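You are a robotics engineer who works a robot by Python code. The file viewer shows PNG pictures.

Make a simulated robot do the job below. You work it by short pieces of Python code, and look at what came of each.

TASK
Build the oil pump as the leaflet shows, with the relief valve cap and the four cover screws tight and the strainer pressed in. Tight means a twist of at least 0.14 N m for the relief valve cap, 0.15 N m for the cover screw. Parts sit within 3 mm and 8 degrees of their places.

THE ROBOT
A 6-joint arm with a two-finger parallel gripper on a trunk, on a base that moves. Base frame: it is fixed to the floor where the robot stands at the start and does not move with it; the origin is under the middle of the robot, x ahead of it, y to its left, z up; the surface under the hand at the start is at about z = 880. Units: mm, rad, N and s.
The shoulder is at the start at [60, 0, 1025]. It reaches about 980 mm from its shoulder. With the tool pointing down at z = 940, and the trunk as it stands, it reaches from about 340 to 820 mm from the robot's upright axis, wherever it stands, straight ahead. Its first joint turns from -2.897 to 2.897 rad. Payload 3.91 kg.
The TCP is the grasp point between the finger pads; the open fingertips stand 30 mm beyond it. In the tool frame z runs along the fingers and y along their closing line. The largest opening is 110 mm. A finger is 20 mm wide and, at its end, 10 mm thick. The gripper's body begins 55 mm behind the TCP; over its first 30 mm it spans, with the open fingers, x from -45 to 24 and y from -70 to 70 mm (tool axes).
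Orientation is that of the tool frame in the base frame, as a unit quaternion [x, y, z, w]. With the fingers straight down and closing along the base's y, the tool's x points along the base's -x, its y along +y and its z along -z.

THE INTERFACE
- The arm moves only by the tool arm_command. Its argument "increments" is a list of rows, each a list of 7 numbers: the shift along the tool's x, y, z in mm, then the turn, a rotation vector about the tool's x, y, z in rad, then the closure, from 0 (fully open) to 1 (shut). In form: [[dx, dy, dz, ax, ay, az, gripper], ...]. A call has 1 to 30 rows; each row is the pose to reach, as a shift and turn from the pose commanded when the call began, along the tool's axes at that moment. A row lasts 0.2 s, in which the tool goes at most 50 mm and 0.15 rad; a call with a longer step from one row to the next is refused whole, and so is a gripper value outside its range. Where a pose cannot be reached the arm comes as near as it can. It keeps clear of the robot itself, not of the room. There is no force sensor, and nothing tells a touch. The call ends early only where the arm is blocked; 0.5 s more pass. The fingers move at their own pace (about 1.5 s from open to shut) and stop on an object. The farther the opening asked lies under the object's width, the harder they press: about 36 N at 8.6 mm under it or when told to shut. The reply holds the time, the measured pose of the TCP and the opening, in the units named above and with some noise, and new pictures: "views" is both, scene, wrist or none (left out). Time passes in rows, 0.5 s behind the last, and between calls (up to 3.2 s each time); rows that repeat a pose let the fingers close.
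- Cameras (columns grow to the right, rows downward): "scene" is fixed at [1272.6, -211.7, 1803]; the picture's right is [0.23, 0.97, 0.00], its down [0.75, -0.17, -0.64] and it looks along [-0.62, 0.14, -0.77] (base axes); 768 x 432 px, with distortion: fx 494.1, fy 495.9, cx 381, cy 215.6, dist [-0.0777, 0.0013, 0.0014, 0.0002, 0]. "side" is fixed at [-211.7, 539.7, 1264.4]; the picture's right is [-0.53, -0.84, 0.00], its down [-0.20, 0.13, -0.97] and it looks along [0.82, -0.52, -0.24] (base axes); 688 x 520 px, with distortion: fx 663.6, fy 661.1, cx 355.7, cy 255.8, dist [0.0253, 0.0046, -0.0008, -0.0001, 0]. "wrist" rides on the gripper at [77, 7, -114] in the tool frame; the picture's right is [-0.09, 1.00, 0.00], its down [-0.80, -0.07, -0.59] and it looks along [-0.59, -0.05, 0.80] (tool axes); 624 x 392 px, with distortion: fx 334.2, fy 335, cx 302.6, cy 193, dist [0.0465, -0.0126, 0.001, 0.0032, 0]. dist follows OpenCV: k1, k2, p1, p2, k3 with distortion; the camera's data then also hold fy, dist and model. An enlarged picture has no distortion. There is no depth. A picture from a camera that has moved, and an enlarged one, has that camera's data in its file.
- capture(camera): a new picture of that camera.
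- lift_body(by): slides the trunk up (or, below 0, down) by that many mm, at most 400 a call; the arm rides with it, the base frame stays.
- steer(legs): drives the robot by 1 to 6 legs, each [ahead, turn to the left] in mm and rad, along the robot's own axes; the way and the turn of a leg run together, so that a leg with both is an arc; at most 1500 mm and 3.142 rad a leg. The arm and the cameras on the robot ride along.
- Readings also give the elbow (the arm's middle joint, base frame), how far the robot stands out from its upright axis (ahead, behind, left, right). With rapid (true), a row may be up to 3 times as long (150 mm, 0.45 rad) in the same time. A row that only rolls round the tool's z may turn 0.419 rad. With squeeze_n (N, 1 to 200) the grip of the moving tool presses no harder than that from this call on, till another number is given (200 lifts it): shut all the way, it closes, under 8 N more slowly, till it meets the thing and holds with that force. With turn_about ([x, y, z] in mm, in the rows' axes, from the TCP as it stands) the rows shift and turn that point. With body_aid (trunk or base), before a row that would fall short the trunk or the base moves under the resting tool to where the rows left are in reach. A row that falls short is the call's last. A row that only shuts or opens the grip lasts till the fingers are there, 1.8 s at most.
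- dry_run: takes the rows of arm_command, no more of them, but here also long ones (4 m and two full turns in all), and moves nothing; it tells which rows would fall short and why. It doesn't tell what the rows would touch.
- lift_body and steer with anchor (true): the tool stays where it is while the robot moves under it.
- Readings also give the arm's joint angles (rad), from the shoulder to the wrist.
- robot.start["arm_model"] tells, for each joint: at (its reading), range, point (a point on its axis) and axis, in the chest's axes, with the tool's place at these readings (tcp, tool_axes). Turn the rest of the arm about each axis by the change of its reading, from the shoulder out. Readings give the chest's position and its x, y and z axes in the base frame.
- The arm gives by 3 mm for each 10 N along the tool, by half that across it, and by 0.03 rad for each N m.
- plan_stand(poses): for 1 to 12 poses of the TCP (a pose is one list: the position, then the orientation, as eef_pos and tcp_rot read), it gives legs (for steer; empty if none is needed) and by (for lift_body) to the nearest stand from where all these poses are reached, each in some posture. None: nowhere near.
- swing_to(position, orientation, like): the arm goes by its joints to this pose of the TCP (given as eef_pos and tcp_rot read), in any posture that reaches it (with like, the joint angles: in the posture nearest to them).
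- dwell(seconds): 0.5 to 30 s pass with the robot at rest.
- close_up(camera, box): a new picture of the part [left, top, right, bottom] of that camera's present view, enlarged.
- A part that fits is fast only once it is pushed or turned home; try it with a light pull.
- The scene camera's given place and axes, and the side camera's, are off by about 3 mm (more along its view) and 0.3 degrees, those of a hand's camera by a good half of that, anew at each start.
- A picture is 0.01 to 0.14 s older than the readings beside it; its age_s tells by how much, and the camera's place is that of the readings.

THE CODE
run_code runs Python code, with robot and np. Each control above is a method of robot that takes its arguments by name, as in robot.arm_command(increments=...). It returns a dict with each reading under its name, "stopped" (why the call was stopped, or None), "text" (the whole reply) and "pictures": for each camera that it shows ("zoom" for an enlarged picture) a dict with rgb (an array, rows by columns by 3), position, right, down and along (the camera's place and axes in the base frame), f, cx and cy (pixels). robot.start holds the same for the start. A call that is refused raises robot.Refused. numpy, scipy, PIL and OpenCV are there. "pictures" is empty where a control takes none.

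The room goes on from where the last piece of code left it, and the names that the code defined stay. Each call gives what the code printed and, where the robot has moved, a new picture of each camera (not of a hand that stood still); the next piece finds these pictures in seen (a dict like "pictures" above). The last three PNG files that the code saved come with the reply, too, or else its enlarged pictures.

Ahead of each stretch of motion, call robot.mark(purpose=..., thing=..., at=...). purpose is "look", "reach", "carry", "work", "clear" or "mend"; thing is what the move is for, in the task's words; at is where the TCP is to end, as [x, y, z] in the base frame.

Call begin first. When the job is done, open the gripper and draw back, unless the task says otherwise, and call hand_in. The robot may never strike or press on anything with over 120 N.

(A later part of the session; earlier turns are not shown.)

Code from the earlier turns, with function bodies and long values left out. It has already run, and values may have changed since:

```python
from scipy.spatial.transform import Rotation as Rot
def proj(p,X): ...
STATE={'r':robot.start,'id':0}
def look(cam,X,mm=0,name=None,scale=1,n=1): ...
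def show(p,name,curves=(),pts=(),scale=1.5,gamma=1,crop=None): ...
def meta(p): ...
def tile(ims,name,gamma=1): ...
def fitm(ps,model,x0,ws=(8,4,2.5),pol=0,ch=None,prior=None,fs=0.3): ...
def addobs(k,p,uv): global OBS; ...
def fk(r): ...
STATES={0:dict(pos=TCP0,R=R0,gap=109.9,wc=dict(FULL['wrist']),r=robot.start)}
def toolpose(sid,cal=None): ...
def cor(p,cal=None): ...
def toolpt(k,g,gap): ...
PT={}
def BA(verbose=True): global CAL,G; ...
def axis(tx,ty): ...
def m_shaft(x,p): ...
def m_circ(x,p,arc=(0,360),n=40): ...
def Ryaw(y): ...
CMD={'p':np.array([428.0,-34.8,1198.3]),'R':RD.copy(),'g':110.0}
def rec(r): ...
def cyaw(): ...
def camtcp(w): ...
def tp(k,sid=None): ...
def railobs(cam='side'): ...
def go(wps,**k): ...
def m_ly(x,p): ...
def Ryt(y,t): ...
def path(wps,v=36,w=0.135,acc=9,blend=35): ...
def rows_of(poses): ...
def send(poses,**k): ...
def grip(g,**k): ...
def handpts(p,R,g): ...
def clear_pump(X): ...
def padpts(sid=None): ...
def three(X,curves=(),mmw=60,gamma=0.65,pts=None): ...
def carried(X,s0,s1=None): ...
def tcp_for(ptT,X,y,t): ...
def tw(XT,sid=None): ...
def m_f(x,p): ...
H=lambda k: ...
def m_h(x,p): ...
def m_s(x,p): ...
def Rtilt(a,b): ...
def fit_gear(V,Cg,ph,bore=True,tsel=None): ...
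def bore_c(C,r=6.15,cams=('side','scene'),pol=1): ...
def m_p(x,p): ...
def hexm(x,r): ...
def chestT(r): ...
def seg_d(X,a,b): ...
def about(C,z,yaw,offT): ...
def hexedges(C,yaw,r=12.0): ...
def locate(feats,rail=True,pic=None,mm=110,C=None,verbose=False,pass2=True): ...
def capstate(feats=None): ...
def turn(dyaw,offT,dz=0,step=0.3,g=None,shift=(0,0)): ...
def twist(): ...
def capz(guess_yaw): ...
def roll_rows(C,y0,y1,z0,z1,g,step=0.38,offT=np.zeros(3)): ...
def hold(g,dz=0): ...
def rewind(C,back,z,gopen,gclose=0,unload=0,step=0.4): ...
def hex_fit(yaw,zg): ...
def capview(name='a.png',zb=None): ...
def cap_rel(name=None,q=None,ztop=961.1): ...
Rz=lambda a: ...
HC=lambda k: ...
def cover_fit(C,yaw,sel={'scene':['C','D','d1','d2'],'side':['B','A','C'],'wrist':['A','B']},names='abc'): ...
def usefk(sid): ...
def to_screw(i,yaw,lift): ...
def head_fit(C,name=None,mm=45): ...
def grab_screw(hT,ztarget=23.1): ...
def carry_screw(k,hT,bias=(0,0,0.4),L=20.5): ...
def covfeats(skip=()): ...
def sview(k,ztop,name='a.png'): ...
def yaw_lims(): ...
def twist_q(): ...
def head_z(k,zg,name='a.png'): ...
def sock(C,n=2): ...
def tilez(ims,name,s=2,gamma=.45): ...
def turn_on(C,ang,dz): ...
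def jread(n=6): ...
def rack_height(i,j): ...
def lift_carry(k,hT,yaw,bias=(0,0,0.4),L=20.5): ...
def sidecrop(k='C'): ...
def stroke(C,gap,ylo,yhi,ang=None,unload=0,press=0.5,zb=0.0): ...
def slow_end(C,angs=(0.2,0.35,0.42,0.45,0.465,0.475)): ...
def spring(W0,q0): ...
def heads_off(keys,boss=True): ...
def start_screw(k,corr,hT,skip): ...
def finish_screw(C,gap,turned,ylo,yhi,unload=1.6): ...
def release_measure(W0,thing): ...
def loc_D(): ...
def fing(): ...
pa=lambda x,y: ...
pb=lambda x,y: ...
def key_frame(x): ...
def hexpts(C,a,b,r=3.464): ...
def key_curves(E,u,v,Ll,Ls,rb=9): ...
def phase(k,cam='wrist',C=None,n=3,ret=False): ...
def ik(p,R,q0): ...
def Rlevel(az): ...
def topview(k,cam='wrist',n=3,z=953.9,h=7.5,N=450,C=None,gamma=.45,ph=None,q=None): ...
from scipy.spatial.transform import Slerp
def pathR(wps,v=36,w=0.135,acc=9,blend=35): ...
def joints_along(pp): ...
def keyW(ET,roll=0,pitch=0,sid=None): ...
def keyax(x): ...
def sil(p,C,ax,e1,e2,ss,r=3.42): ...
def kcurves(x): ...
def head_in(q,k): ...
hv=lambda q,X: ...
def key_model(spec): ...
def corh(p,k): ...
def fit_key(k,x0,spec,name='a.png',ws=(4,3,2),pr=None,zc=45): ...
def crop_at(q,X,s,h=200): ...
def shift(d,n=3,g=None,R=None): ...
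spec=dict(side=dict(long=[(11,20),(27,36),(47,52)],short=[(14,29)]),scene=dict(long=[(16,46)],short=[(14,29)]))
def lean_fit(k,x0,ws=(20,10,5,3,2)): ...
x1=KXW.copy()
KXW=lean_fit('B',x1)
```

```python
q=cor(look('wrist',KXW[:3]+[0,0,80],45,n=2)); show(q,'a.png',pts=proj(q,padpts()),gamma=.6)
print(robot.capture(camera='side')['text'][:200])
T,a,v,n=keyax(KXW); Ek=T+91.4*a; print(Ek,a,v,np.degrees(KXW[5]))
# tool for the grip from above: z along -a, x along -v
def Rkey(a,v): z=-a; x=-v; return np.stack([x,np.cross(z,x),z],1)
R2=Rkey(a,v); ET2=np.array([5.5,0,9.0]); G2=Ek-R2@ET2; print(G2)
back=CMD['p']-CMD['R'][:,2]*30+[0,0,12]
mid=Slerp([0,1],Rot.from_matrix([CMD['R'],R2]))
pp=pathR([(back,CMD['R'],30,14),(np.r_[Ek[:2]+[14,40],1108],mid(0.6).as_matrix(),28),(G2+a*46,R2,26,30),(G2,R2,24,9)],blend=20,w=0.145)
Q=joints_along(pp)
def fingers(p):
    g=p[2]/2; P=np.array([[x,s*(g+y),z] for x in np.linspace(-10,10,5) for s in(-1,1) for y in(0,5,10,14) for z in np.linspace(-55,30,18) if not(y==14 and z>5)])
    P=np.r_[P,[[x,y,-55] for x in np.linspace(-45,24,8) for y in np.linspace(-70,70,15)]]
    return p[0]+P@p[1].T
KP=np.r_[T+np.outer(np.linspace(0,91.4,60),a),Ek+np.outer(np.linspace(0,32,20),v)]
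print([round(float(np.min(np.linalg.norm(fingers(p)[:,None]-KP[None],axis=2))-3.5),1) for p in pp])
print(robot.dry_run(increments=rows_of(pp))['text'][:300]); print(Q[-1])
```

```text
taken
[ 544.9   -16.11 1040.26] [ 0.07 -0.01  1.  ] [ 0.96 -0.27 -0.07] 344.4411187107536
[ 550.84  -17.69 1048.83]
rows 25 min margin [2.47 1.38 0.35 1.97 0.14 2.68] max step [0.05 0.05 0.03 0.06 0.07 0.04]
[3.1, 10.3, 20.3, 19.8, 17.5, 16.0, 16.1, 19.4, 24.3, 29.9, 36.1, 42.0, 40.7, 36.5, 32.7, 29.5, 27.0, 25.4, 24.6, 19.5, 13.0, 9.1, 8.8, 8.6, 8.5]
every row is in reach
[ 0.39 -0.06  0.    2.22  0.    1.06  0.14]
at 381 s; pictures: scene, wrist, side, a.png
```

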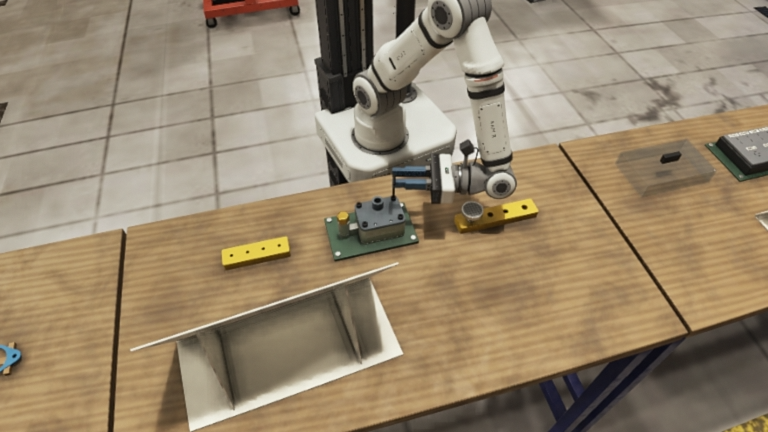

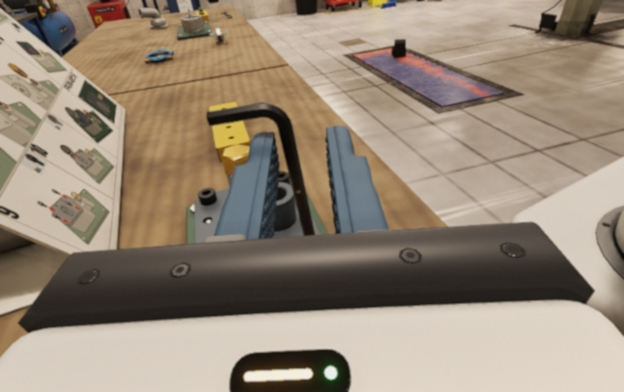

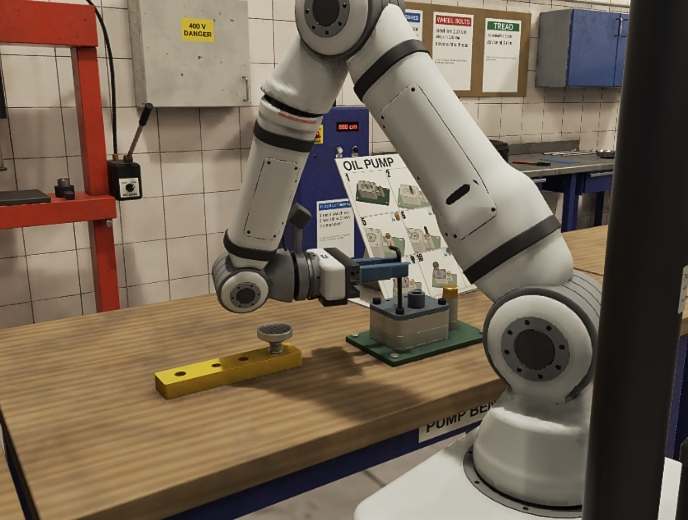

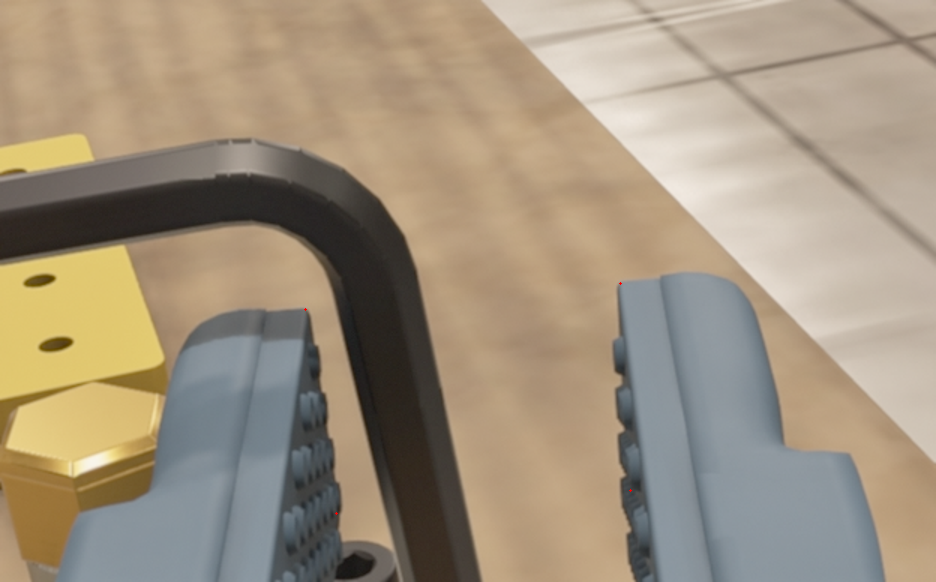

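```python
robot.mark(purpose='reach',thing='hex key (grip its bend from above)',at=[float(v) for v in G2])
send(pp)
locate([],rail=True)
qw=cor(look('wrist',Ek-25*a,60,n=2)); show(qw,'a.png',kcurves(KXW),pts=proj(qw,padpts()),gamma=.6)
q=corh(look('side',Ek-35*a,n=2),'B'); show(q,'b.png',kcurves(KXW),pts=proj(q,padpts()),gamma=.6)
```

```text
#150 t=385.9 pos [ 549.8  -18.1 1047.4] err [-1.04 -0.41 -1.43] rot err mrad [-5.99 -1.03  1.01] gap 24.3 j7 0.147 stopped None
locate ssss cost 2.6 pos [ 550.71  -18.01 1048.9 ] pos-cmd [-0.13 -0.33  0.06] rot-cmd [-4.98 -0.14 -0.64]
at 386 s; pictures: scene, wrist, side, a.png, b.png
```

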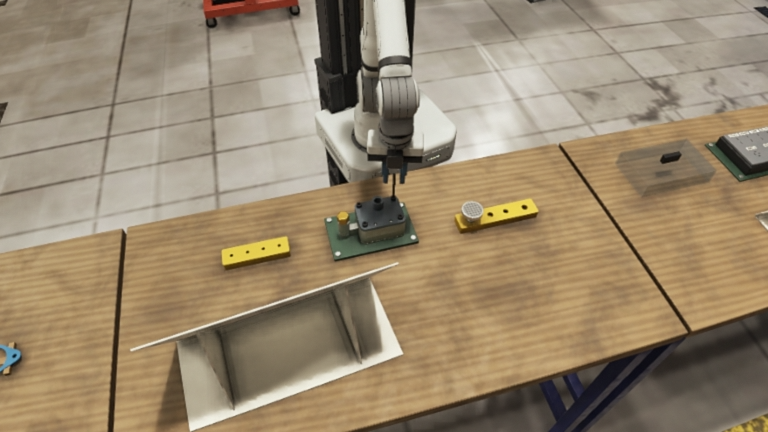

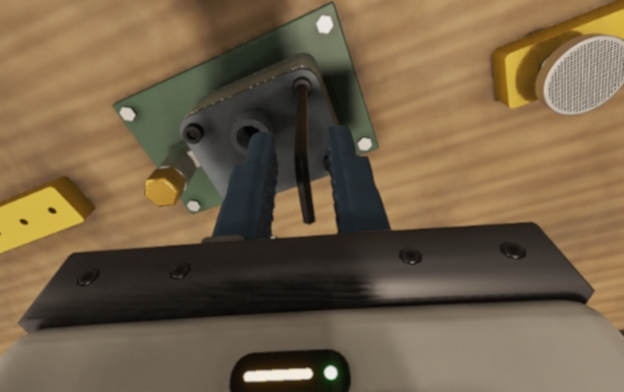

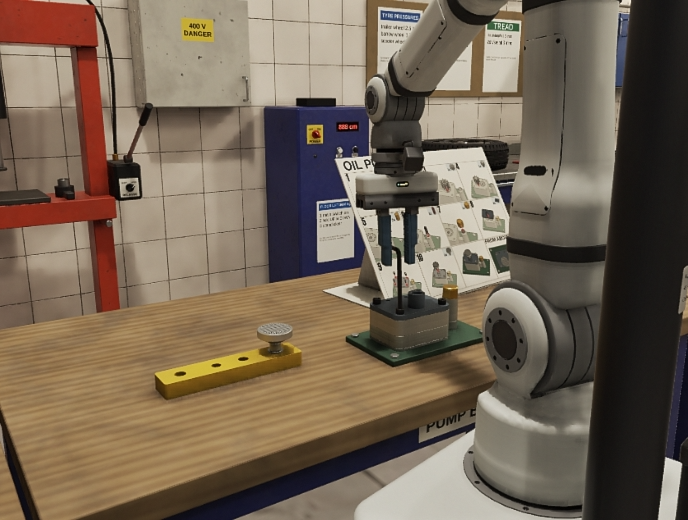

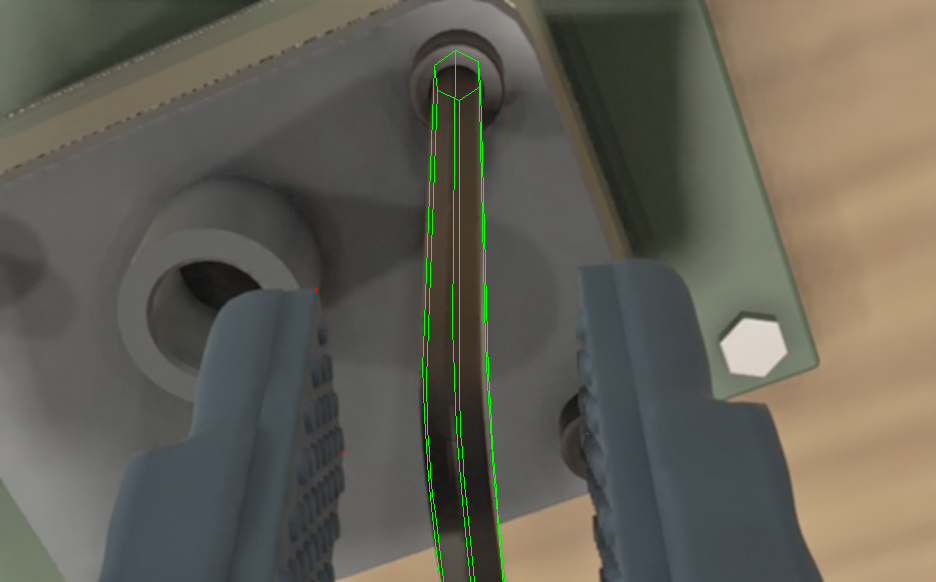

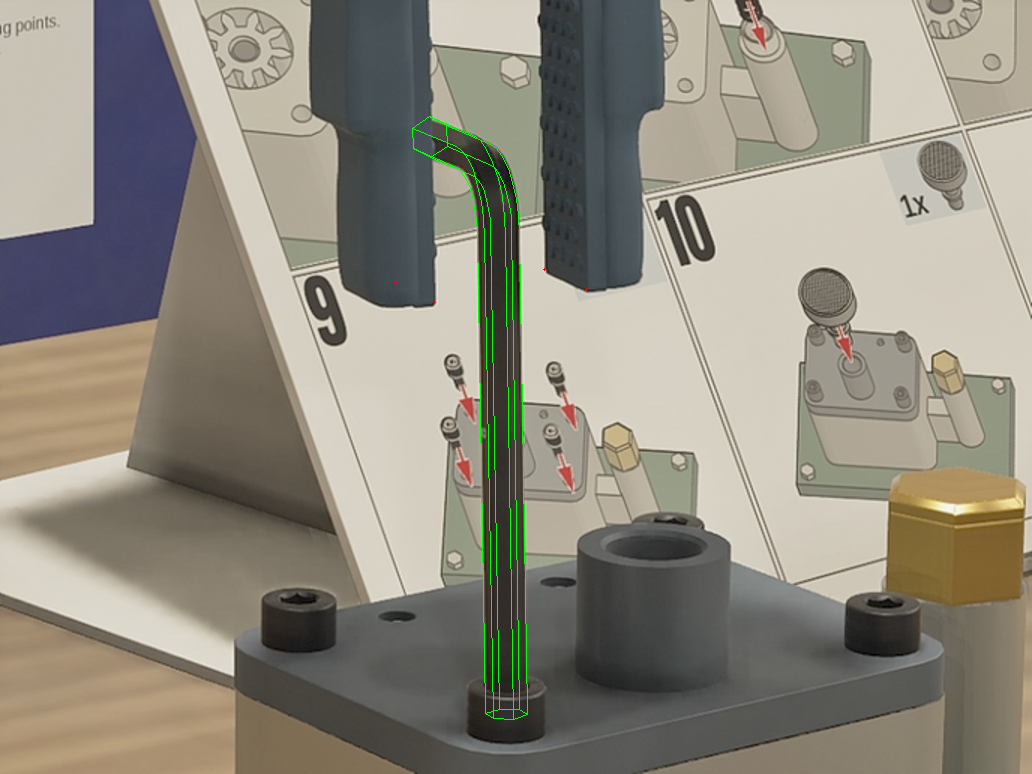

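```python
robot.mark(purpose='work',thing='hex key in the cover screw in hole B',at=[543.7,-16.5,1049.3])
piv=np.r_[PT['B'][:2],951.5]; yB=KXW[5]-2*np.pi
def rot_about(piv,R1,n,dz=0,g=0):
    R0=CMD['R']; p0=CMD['p']; w=Rot.from_matrix(R1@R0.T).as_rotvec(); out=[]
    for i in range(n):
        s=(i+1)/n; D=Rot.from_rotvec(w*s).as_matrix(); R=D@R0
        out.append((piv+D@(p0-piv)+[0,0,dz*s],R,g,float(np.arctan2(-R[0,1],R[1,1])),0.))
    return out
send([hold(0)]+rot_about(piv,Ryaw(yB),4,dz=-0.3))
locate([],rail=True)
specV=dict(side=dict(long=[(11,20),(27,36),(50,66)]),scene=dict(long=[(16,40)]),wrist=dict(long=[(14,50)],short=[(20,30)]))
def key_hand(k,x0,name='a.png',spec=specV,pr=None,ws=(8,4,3,2)):
    X=np.r_[PT[k][:2],1000]; Qs=[corh(look('side',X,n=3),k),corh(look('scene',X,n=4),k),cor(look('wrist',X+[0,0,25],70,n=2))]
    Qs=[q for q in Qs if q['cam'] in spec]; m=key_model(spec)
    x,rms,e=fitm(Qs,m,x0,pol=1,ws=ws,prior=pr); print('tip-socket',x[:3]-np.r_[PT[k][:2],954],'tilt mrad',x[3:5],'az %.1f'%(np.degrees(x[5])%60),'rms %.2f'%rms)
    for q,nm in zip(Qs,'abc'): show(q,nm+'.png',kcurves(x),pts=proj(q,m(x,q)[0]),gamma=.6)
    return x
x0=np.r_[PT['B'][:2],949.1,0,0,yB]
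KXW=key_hand('B',x0,pr=lambda x:np.r_[(x[2]-949.1)*10,(x[5]-yB)*20]); print(twist_q())
```

```text
#151 t=387.7 pos [ 543.   -15.9 1048.9] err [-0.72  0.63 -0.3 ] rot err mrad [-0.   -0.    0.77] gap 5.3 j7 0.143 stopped None
locate ssss cost 2.2 pos [ 544.11  -16.89 1049.33] pos-cmd [ 0.4  -0.36  0.13] rot-cmd [-1.74 -0.91  2.29]
tip-socket [-0.2   0.06 -4.9 ] tilt mrad [ 19.07 -11.47] az 45.5 rms 0.38
2.0216146585447525
at 388 s; pictures: scene, wrist, side, a.png, b.png, c.png
```

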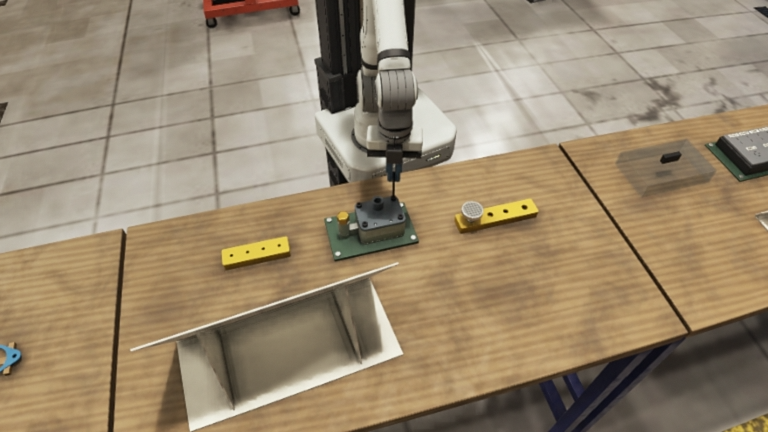

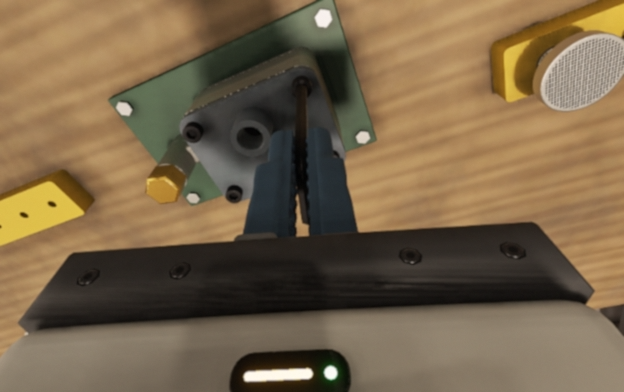

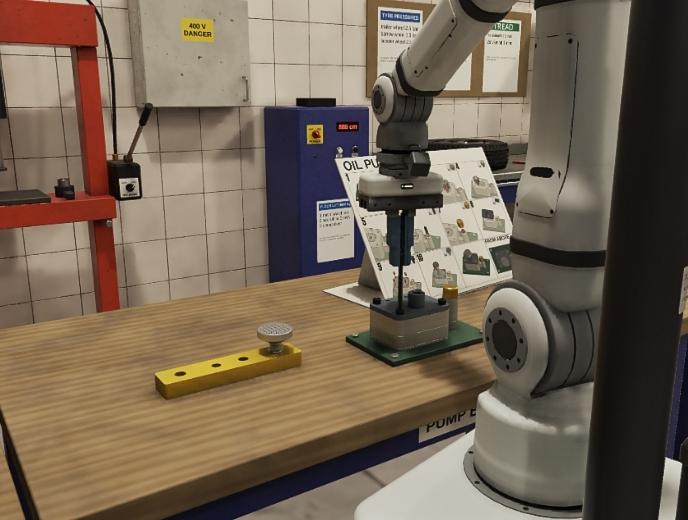

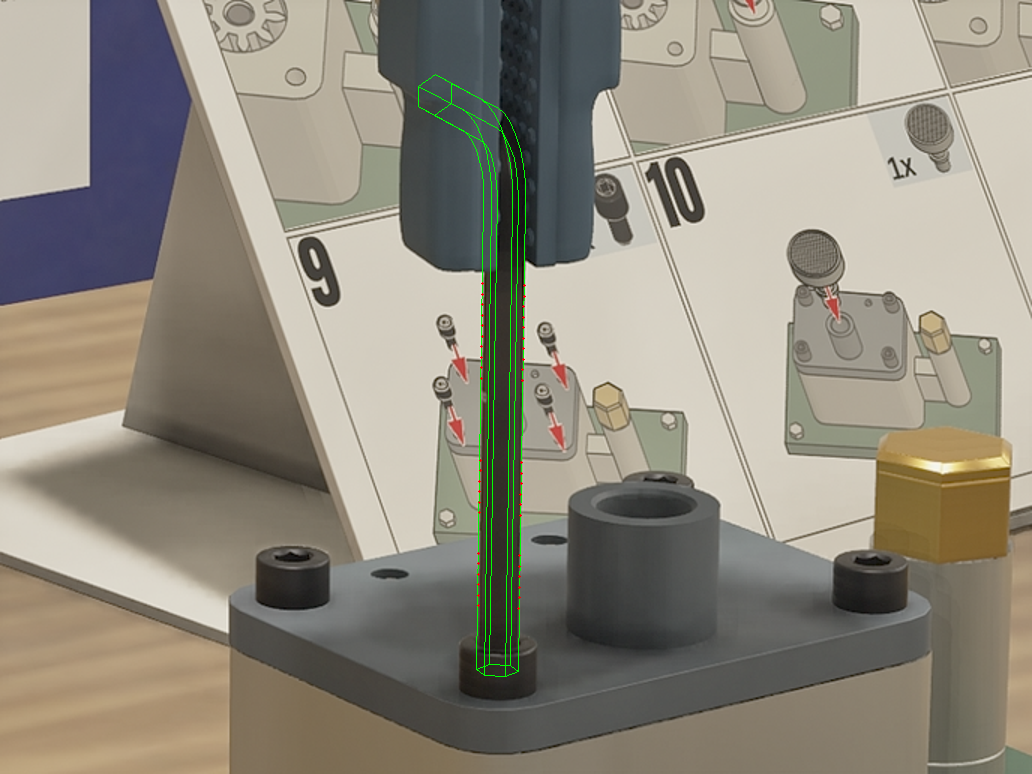

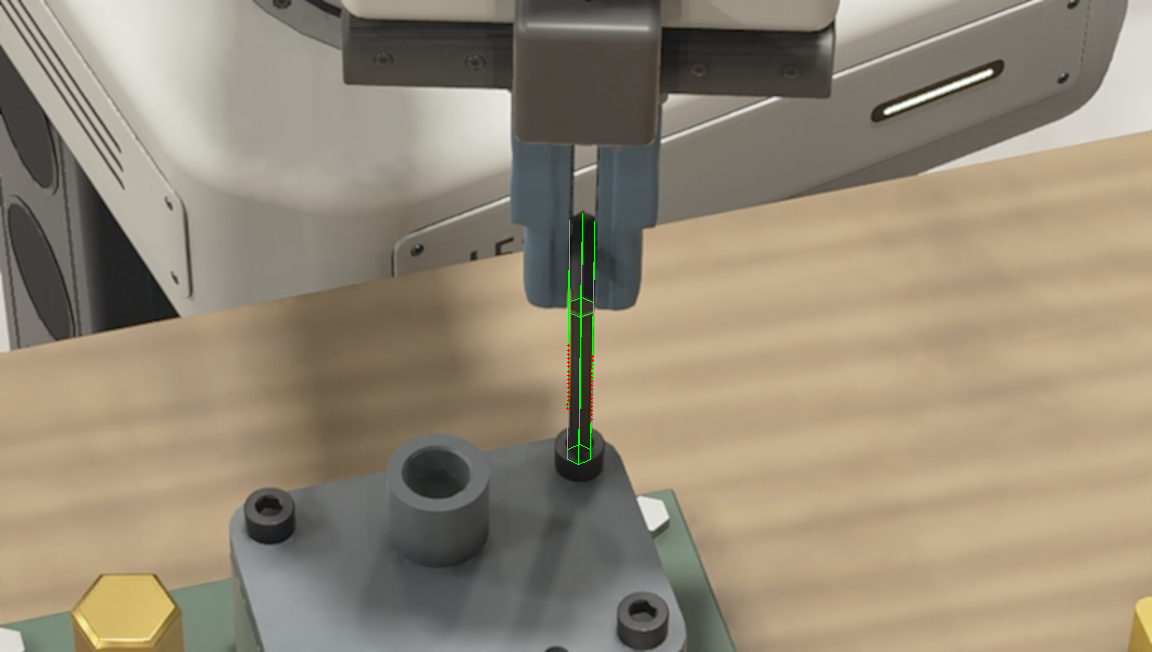

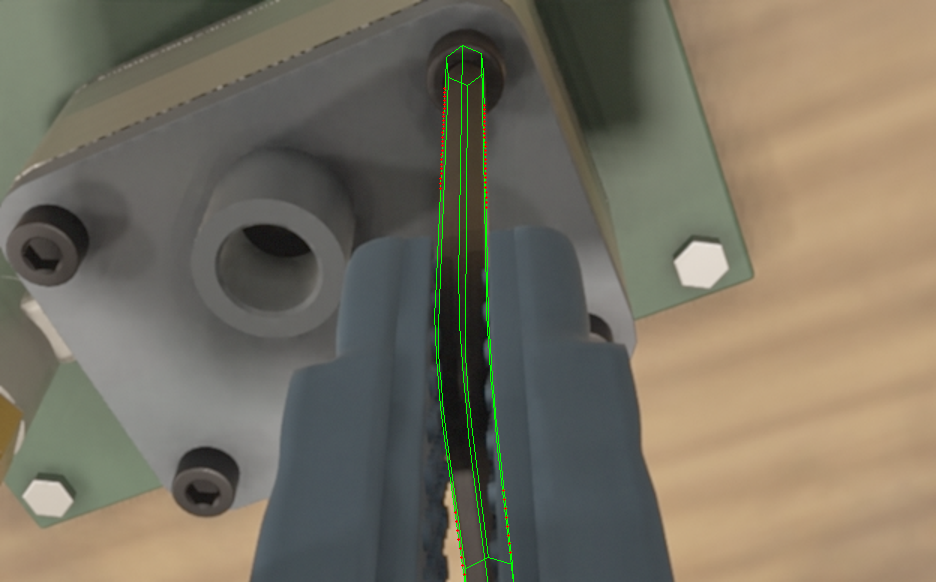

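```python
def lag2():
    r=STATE['r']; b=Rot.from_matrix(Rot.from_quat(r['tcp_rot']).as_matrix()@CMD['R'].T).as_rotvec()[2]*1e3
    return (twist_q()+b)/2
def kturn(k,ang,n=None):
    n=n or max(2,int(np.ceil(abs(ang)/0.04))); R1=Rot.from_euler('z',-ang).as_matrix()@CMD['R']
    send(rot_about(np.r_[PT[k][:2],951.5],R1,n)); l=lag2(); print('   turned to %.3f lag %.1f'%(CMD['yaw'],l)); return l
LOG=[]; tot=0
for ang in (0.12,0.08,0.06,0.06,0.06,0.06):
    l=kturn('B',ang); tot+=ang; LOG.append((tot,l))
    if l>17: break
print(LOG)
q=cor(look('wrist',np.r_[PT['B'][:2],1020],70,n=1)); show(q,'a.png',gamma=.6)
```

```text
#152 t=388.7 pos [ 543.5  -17.  1049.5] err [0.   0.15 0.3 ] rot err mrad [-3.92  0.78  7.35] gap 5.3 j7 0.258 stopped None
   turned to -0.392 lag 8.6
#153 t=389.6 pos [ 543.4  -17.5 1049.4] err [0.09 0.05 0.2 ] rot err mrad [-5.37  3.35 11.66] gap 5.6 j7 0.332 stopped None
   turned to -0.472 lag 12.2
#154 t=390.3 pos [ 541.6  -17.1 1048.8] err [-1.55  0.73 -0.4 ] rot err mrad [-4.38 -0.88 13.96] gap 5.6 j7 0.389 stopped None
   turned to -0.532 lag 13.3
#155 t=390.9 pos [ 541.3  -17.  1048.8] err [-1.67  1.11 -0.4 ] rot err mrad [-8.82 -1.49 15.73] gap 5.6 j7 0.452 stopped None
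   turned to -0.592 lag 15.3
#156 t=391.6 pos [ 541.4  -17.3 1048.8] err [-1.38  1.08 -0.4 ] rot err mrad [-7.58  2.56 12.48] gap 5.6 j7 0.513 stopped None
   turned to -0.652 lag 13.2
#157 t=392.2 pos [ 541.1  -17.6 1048.8] err [-1.47  1.03 -0.4 ] rot err mrad [-5.62  2.09 13.67] gap 5.6 j7 0.571 stopped None
   turned to -0.712 lag 13.8
[(0.12, np.float64(8.568760380275595)), (0.2, np.float64(12.169186300023695)), (0.26, np.float64(13.265389554489392)), (0.32, np.float64(15.310726242187869)), (0.38, np.float64(13.182112162401577)), (0.44, np.float64(13.774997039810035))]
at 392 s; pictures: scene, wrist, side, a.png
```

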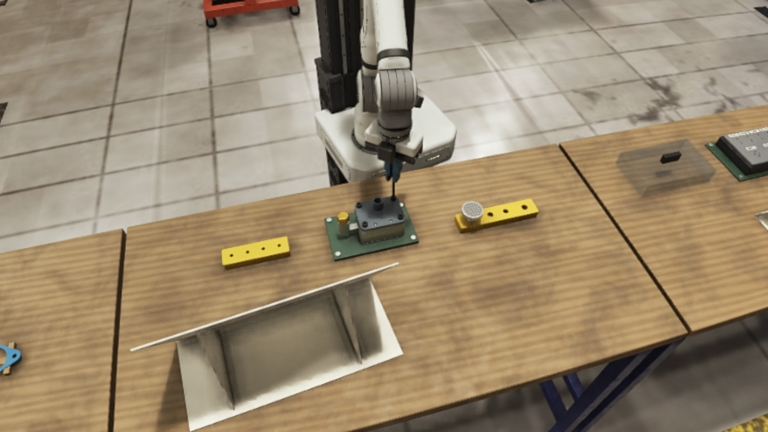

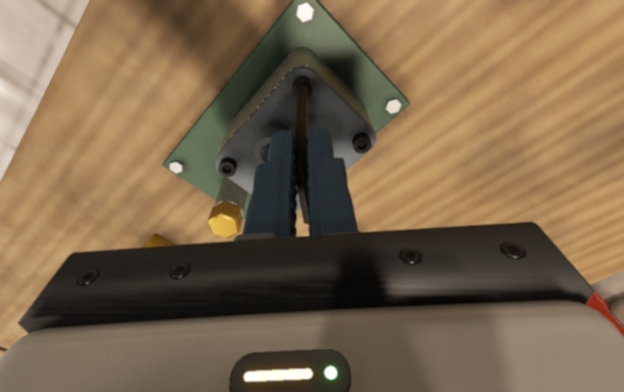

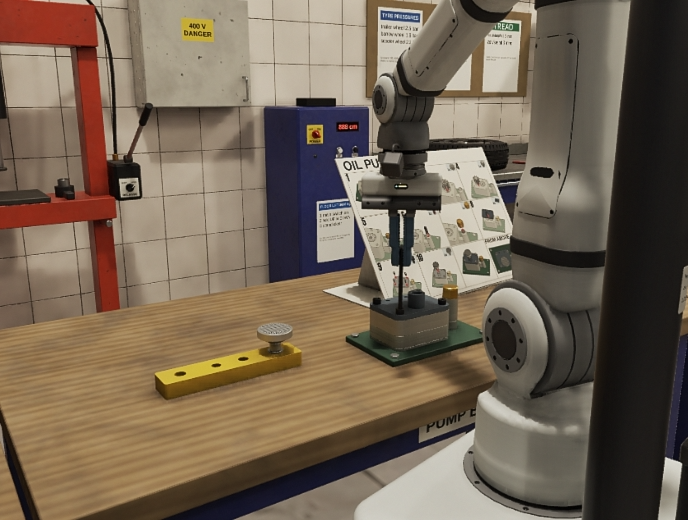

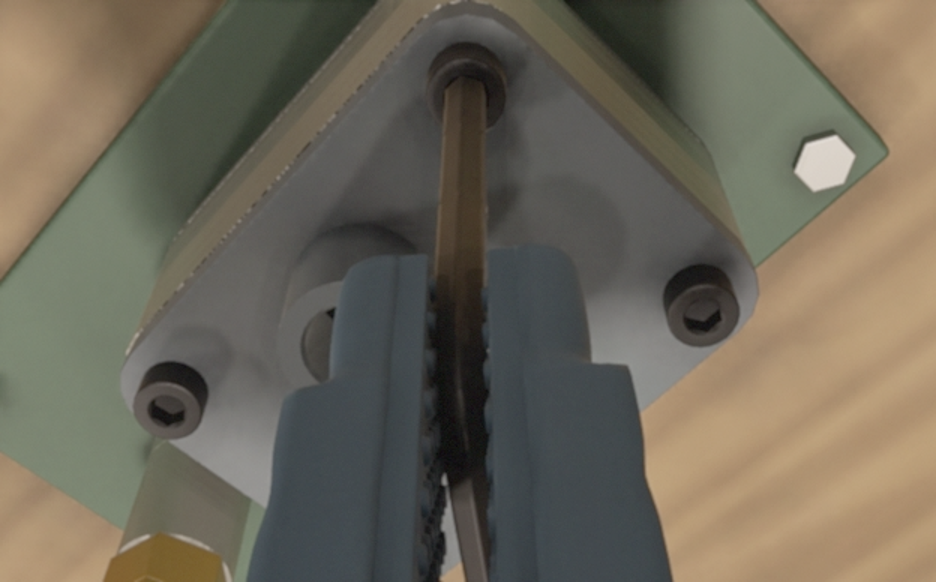

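```python
def key_to(k0,k1,yaw1,via=None,back=0.11,tipT=None,corr=(0,0),hover=2.0):
    piv=np.r_[PT[k0][:2],951.5]
    pre=rot_about(piv,Rot.from_euler('z',back).as_matrix()@CMD['R'],2)
    keep=dict(CMD); q=pre[-1]; CMD.update(p=q[0],R=q[1],yaw=q[3])
    R1=Ryaw(yaw1); e=np.r_[PT[k1][:2]+corr,954+hover]-R1@tipT; S=Slerp([0,1],Rot.from_matrix([CMD['R'],R1]))
    w=[(CMD['p']+[0,0,17],CMD['R'],0,7)]
    if via is not None: Rm=S(0.5).as_matrix(); w.append((np.r_[via,966]-Rm@tipT,Rm,0,22))
    w+=[(e+[0,0,10],R1,0,22),(e,R1,0,4)]
    pp=pathR(w,blend=9); CMD.update(keep)
    robot.mark(purpose='carry',thing='hex key to the cover screw in hole '+k1,at=[float(v) for v in e])
    return pre+pp
# tip of the key in the commanded tool frame, from the seat in socket B
s=STATES[151]; TIP2=(KXW[:3]-s['pos'])@s['R']; print(TIP2)
pp=key_to('B','D',np.radians(5.5),via=(582,-42),tipT=TIP2); print(len(pp))
print([ (p[0]+p[1]@TIP2).round(0).tolist() for p in pp[::2]])
send(pp)
locate([],rail=True)
specD=dict(side=dict(long=[(8,20),(27,36),(50,64)]),scene=dict(long=[(8,40)]),wrist=dict(long=[(8,50)],short=[(20,30)]))
x0=np.r_[tw(TIP2),10,-3,CMD['yaw']]
KXW=key_hand('D',x0,spec=specD,pr=lambda x:np.r_[(x[2]-x0[2])*10,(x[5]-x0[5])*20])
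```

```text
[  6.31   0.45 100.22]
17
[[538.0, -14.0, 949.0], [538.0, -14.0, 954.0], [541.0, -16.0, 966.0], [558.0, -27.0, 966.0], [578.0, -39.0, 966.0], [588.0, -61.0, 966.0], [596.0, -85.0, 966.0], [599.0, -95.0, 963.0], [599.0, -95.0, 956.0]]
#158 t=395.9 pos [ 604.9  -95.  1055.4] err [-0.5  -0.09 -0.82] rot err mrad [-2.09  1.9   2.03] gap 5.1 j7 -0.401 stopped None
locate ssss cost 1.5 pos [ 606.52  -95.42 1056.7 ] pos-cmd [ 1.12 -0.51  0.48] rot-cmd [-2.3   1.04  2.8 ]
tip-socket [ 1.79 -0.7   2.49] tilt mrad [17.37 -3.99] az 3.3 rms 0.27
at 396 s; pictures: scene, wrist, side, a.png, b.png, c.png
```

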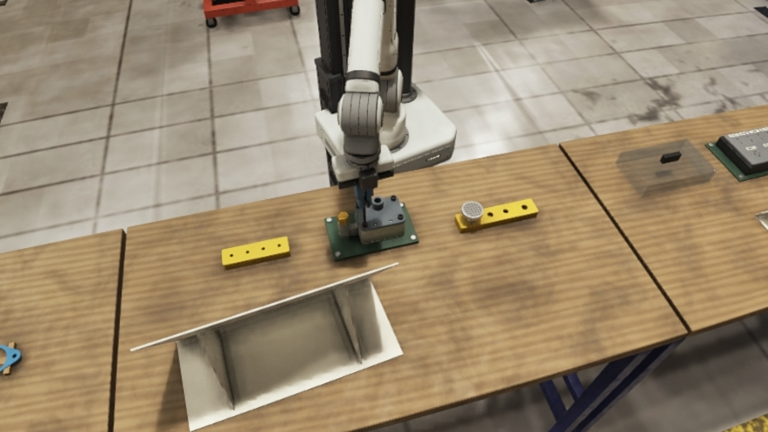

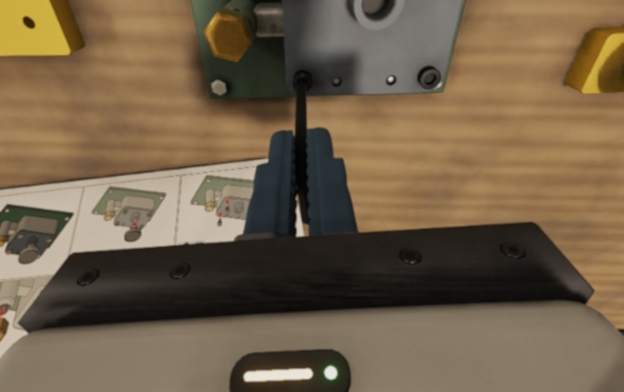

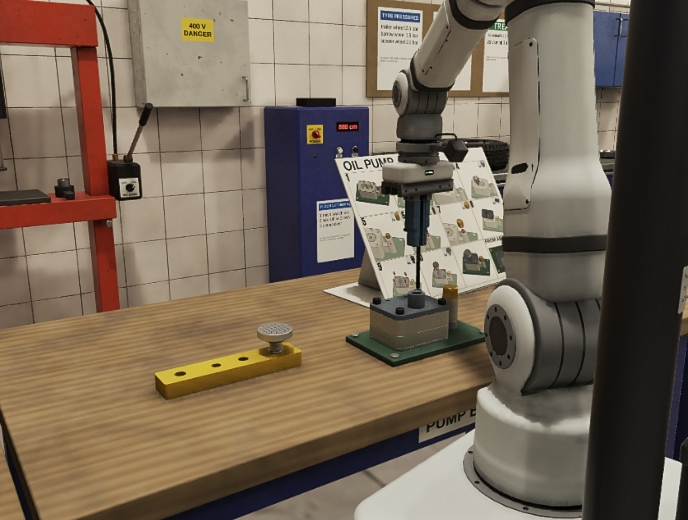

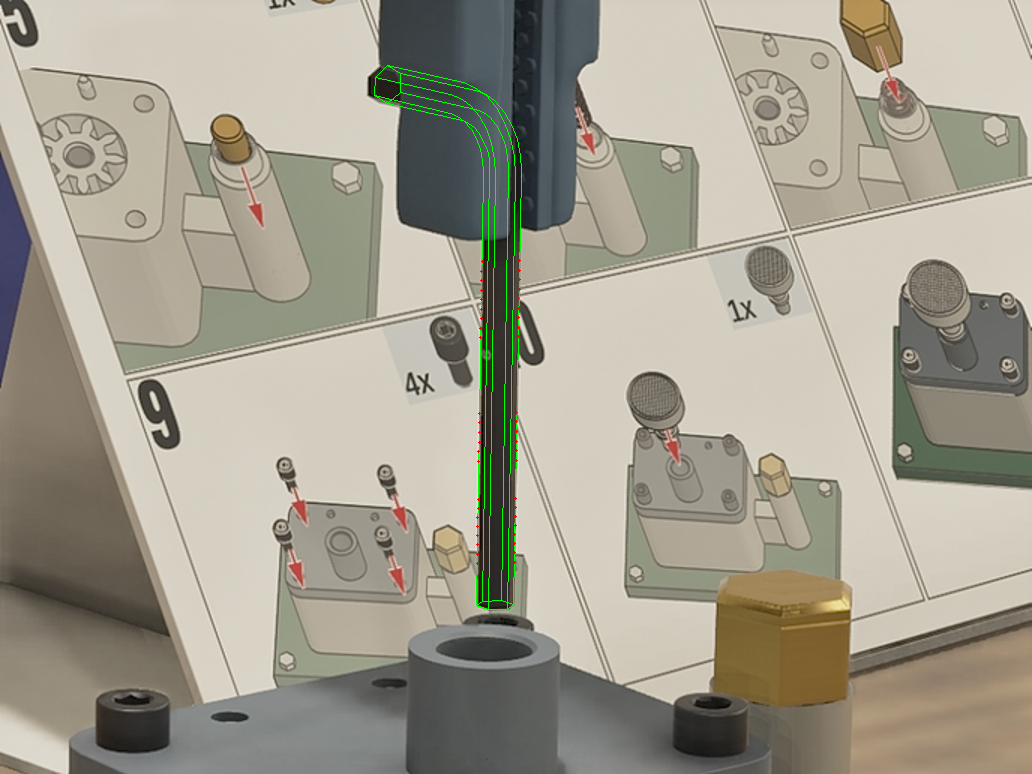

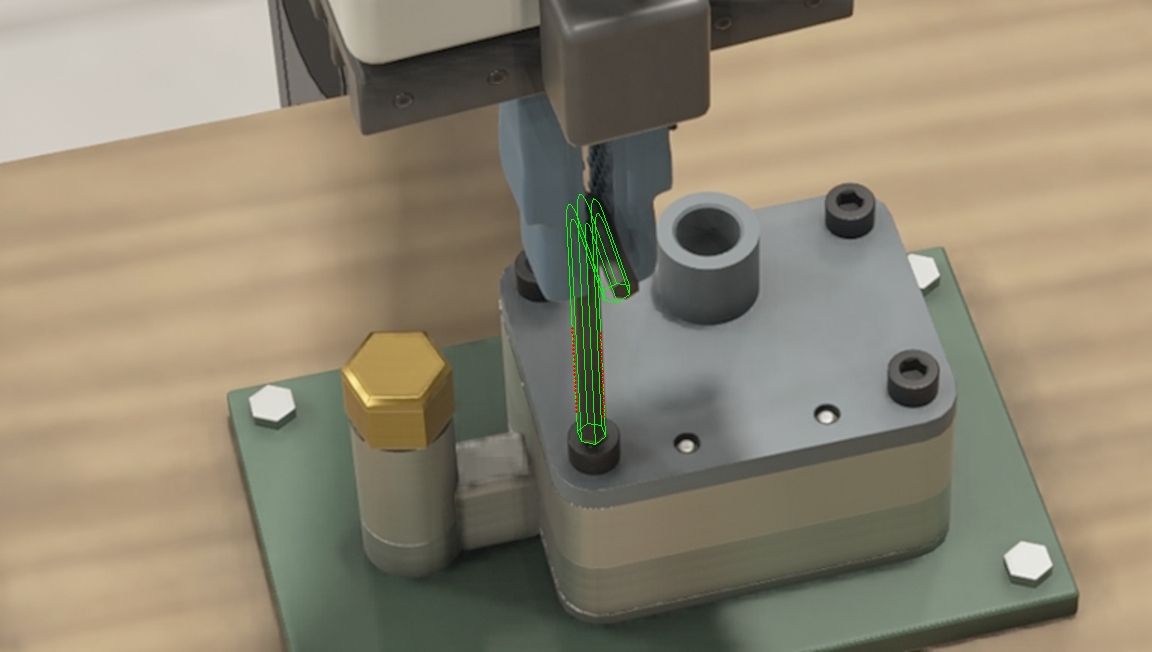

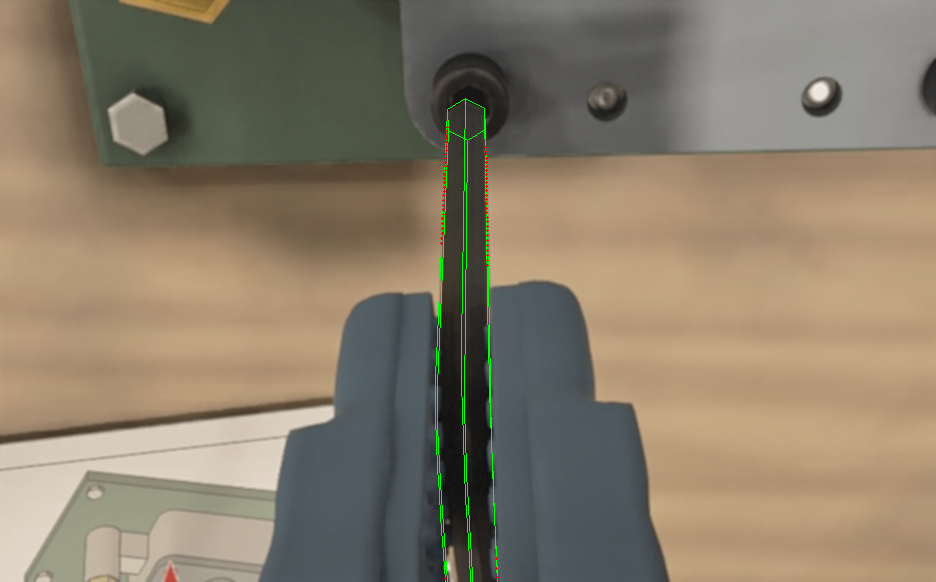

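```python
spec2=dict(side=dict(long=[(1,20),(27,36),(50,64)],tip=1),scene=dict(long=[(8,42)]))
x1=KXW.copy(); x1[5]=CMD['yaw']
KXW=fit_key('D',x1,spec2,pr=lambda x:[(x[5]-CMD['yaw'])*300])
tile([topview('B','scene',10,gamma=.8),topview('C','wrist',3,gamma=.6),topview('A','wrist',3,gamma=.6) if 0 else np.zeros((450,10,3))],'b.png')
q=cor(look('wrist',np.r_[PT['D'][:2],956],20,n=3)); show(q,'c.png',gamma=.45)
```

```text
tip-socket [ 1.42 -0.5   2.73] tilt mrad [12.01  0.56] az 5.5 rms 0.15
at 396 s; pictures: a.png, b.png, c.png
```

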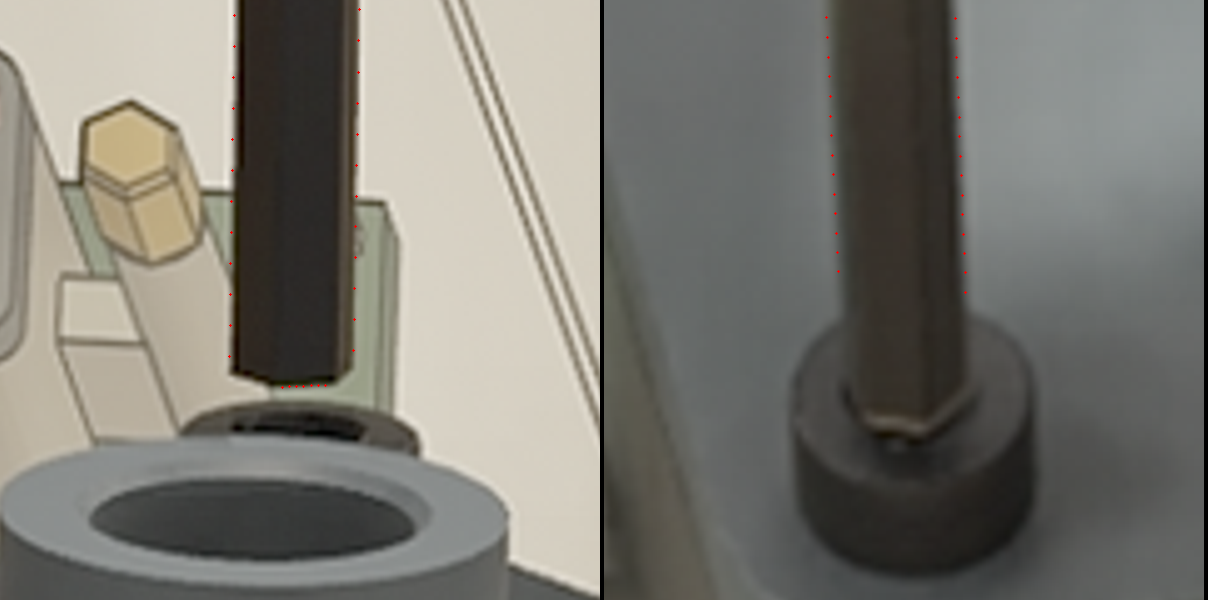

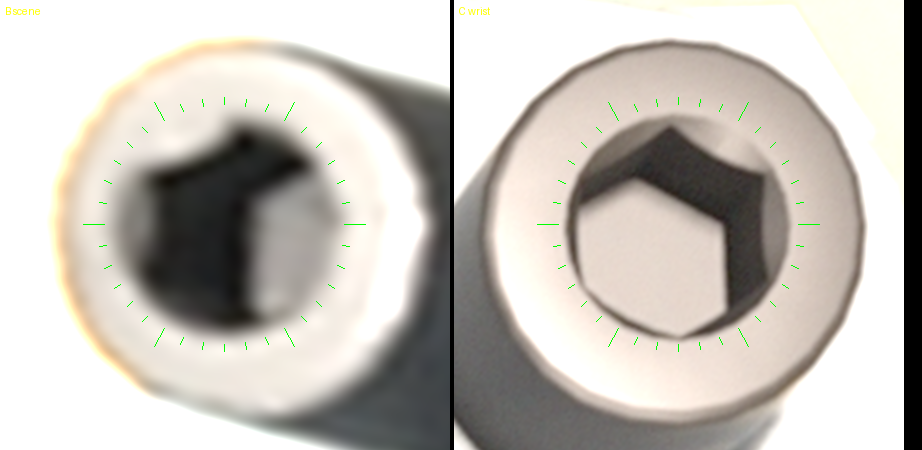

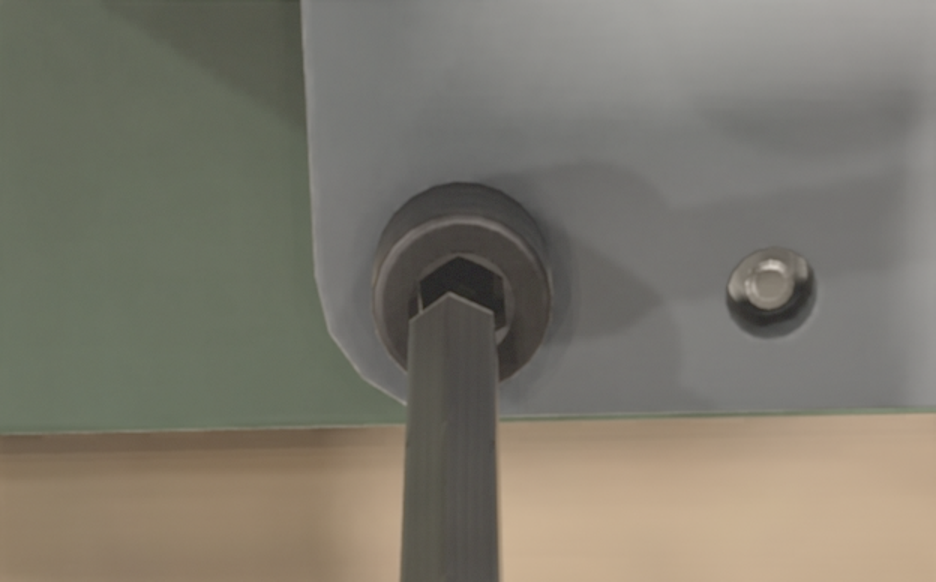

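```python
def key_down(k,corr,h):
    robot.mark(purpose='work',thing='hex key in the cover screw in hole '+k,at=[float(v) for v in CMD['p']+np.r_[corr,-h-5]])
    p=CMD['p']+np.r_[corr,0]; R=CMD['R']; y=CMD['yaw']
    send([(q,R,0,y,0.) for q in (CMD['p']+np.r_[np.array(corr)*0.6,-0.3*h],p-[0,0,0.6*h],p-[0,0,h+0.3],p-[0,0,h+1.8])])
def key_state(k,x0):
    sp=dict(side=dict(long=[(9,20),(27,36),(50,64)]),scene=dict(long=[(14,42)]))
    locate([],rail=True); z=tw(TIP2)[2]; x1=np.r_[PT[k][:2],z,x0[3:5],CMD['yaw']]
    x=fit_key(k,x1,sp,pr=lambda x:[(x[5]-CMD['yaw'])*300,(x[2]-z)*10],ws=(7,4,3,2))
    q=cor(look('wrist',np.r_[PT[k][:2],956],20,n=2)); show(q,'b.png',gamma=.45,crop=crop_at(q,np.r_[PT[k][:2],956],1.5,200)); return x
key_down('D',[-1.6,0.6],2.6)
KXW=key_state('D',KXW)
```

```text
#159 t=397.0 pos [ 602.3  -94.  1053.2] err [-1.5   0.31  1.38] rot err mrad [-2.   -0.1   2.03] gap 5.1 j7 -0.398 stopped None
locate ssss cost 1.9 pos [ 604.33  -94.02 1053.83] pos-cmd [0.53 0.28 2.  ] rot-cmd [-2.52 -0.33  1.97]
tip-socket [-0.67  0.9  -0.4 ] tilt mrad [12.97 -1.19] az 5.5 rms 0.16
at 397 s; pictures: scene, wrist, side, a.png, b.png
```

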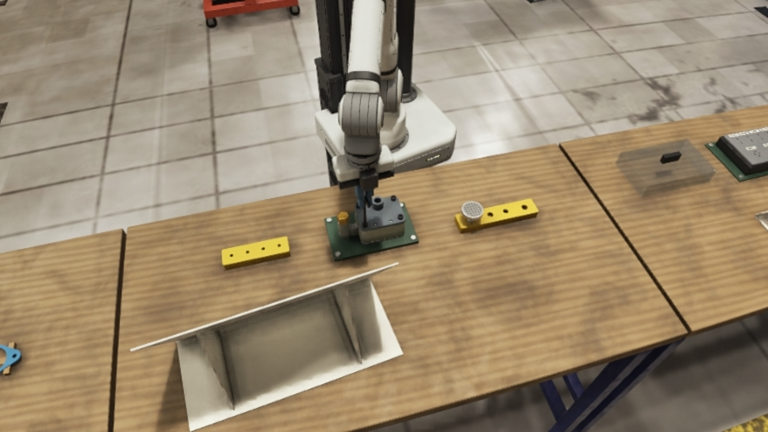

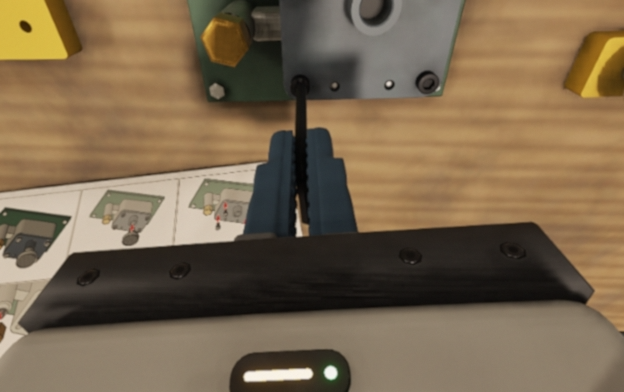

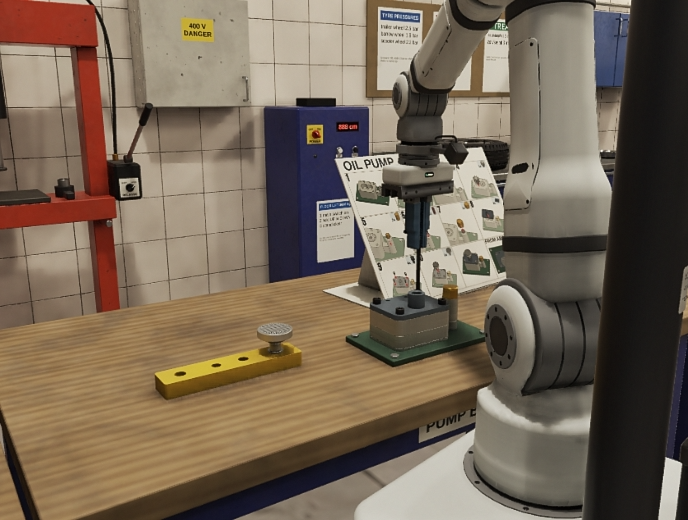

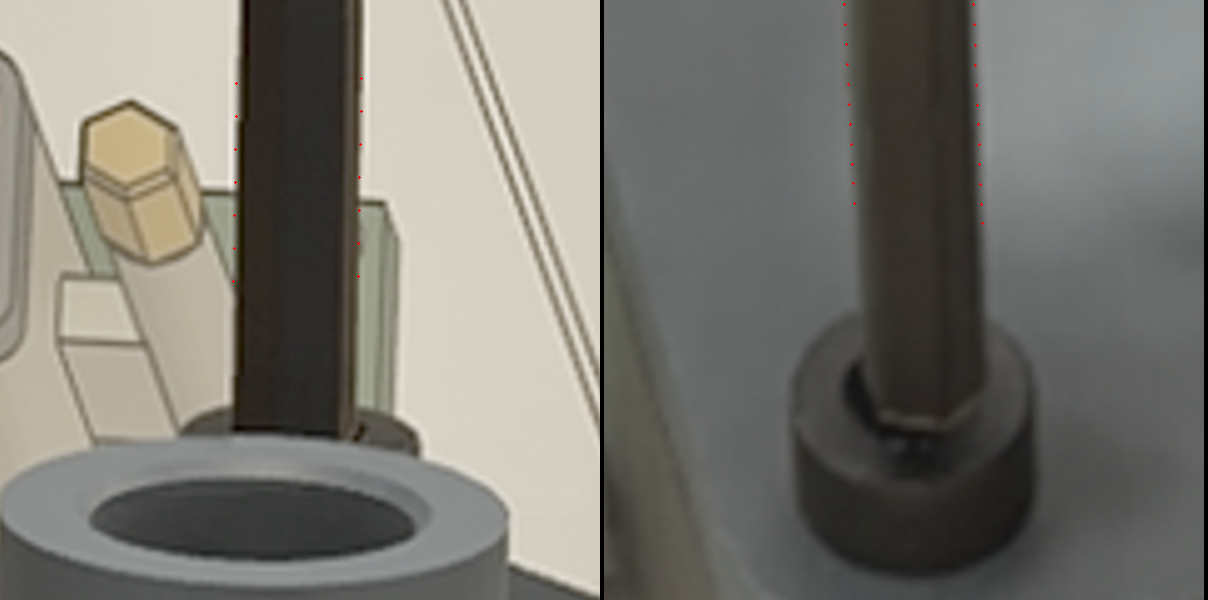

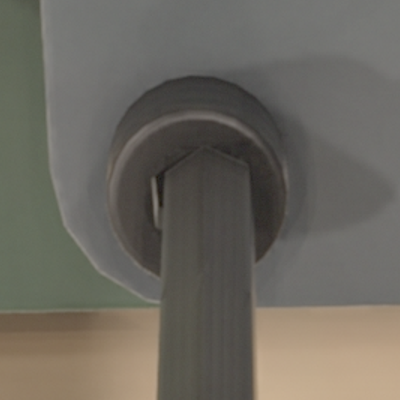

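```python
send(shift([0.6,-1.0,0.0],4))
z=STATES[STATE['id']]['pos'][2]-TIP2[2]-954; print('depth by joints',z)
KXW=key_state('D',KXW)
```

```text
#160 t=397.9 pos [ 603.4  -93.8 1053.2] err [-1.    1.51  1.38] rot err mrad [1.81 4.09 2.03] gap 5.1 j7 -0.403 stopped None
depth by joints 0.4537667590127512
locate ssss cost 2.0 pos [ 604.8   -94.85 1053.77] pos-cmd [0.4  0.46 1.95] rot-cmd [1.38 2.73 2.09]
tip-socket [-0.63  0.8  -0.43] tilt mrad [17.25 -8.2 ] az 5.5 rms 0.15
at 398 s; pictures: scene, wrist, side, a.png, b.png
```

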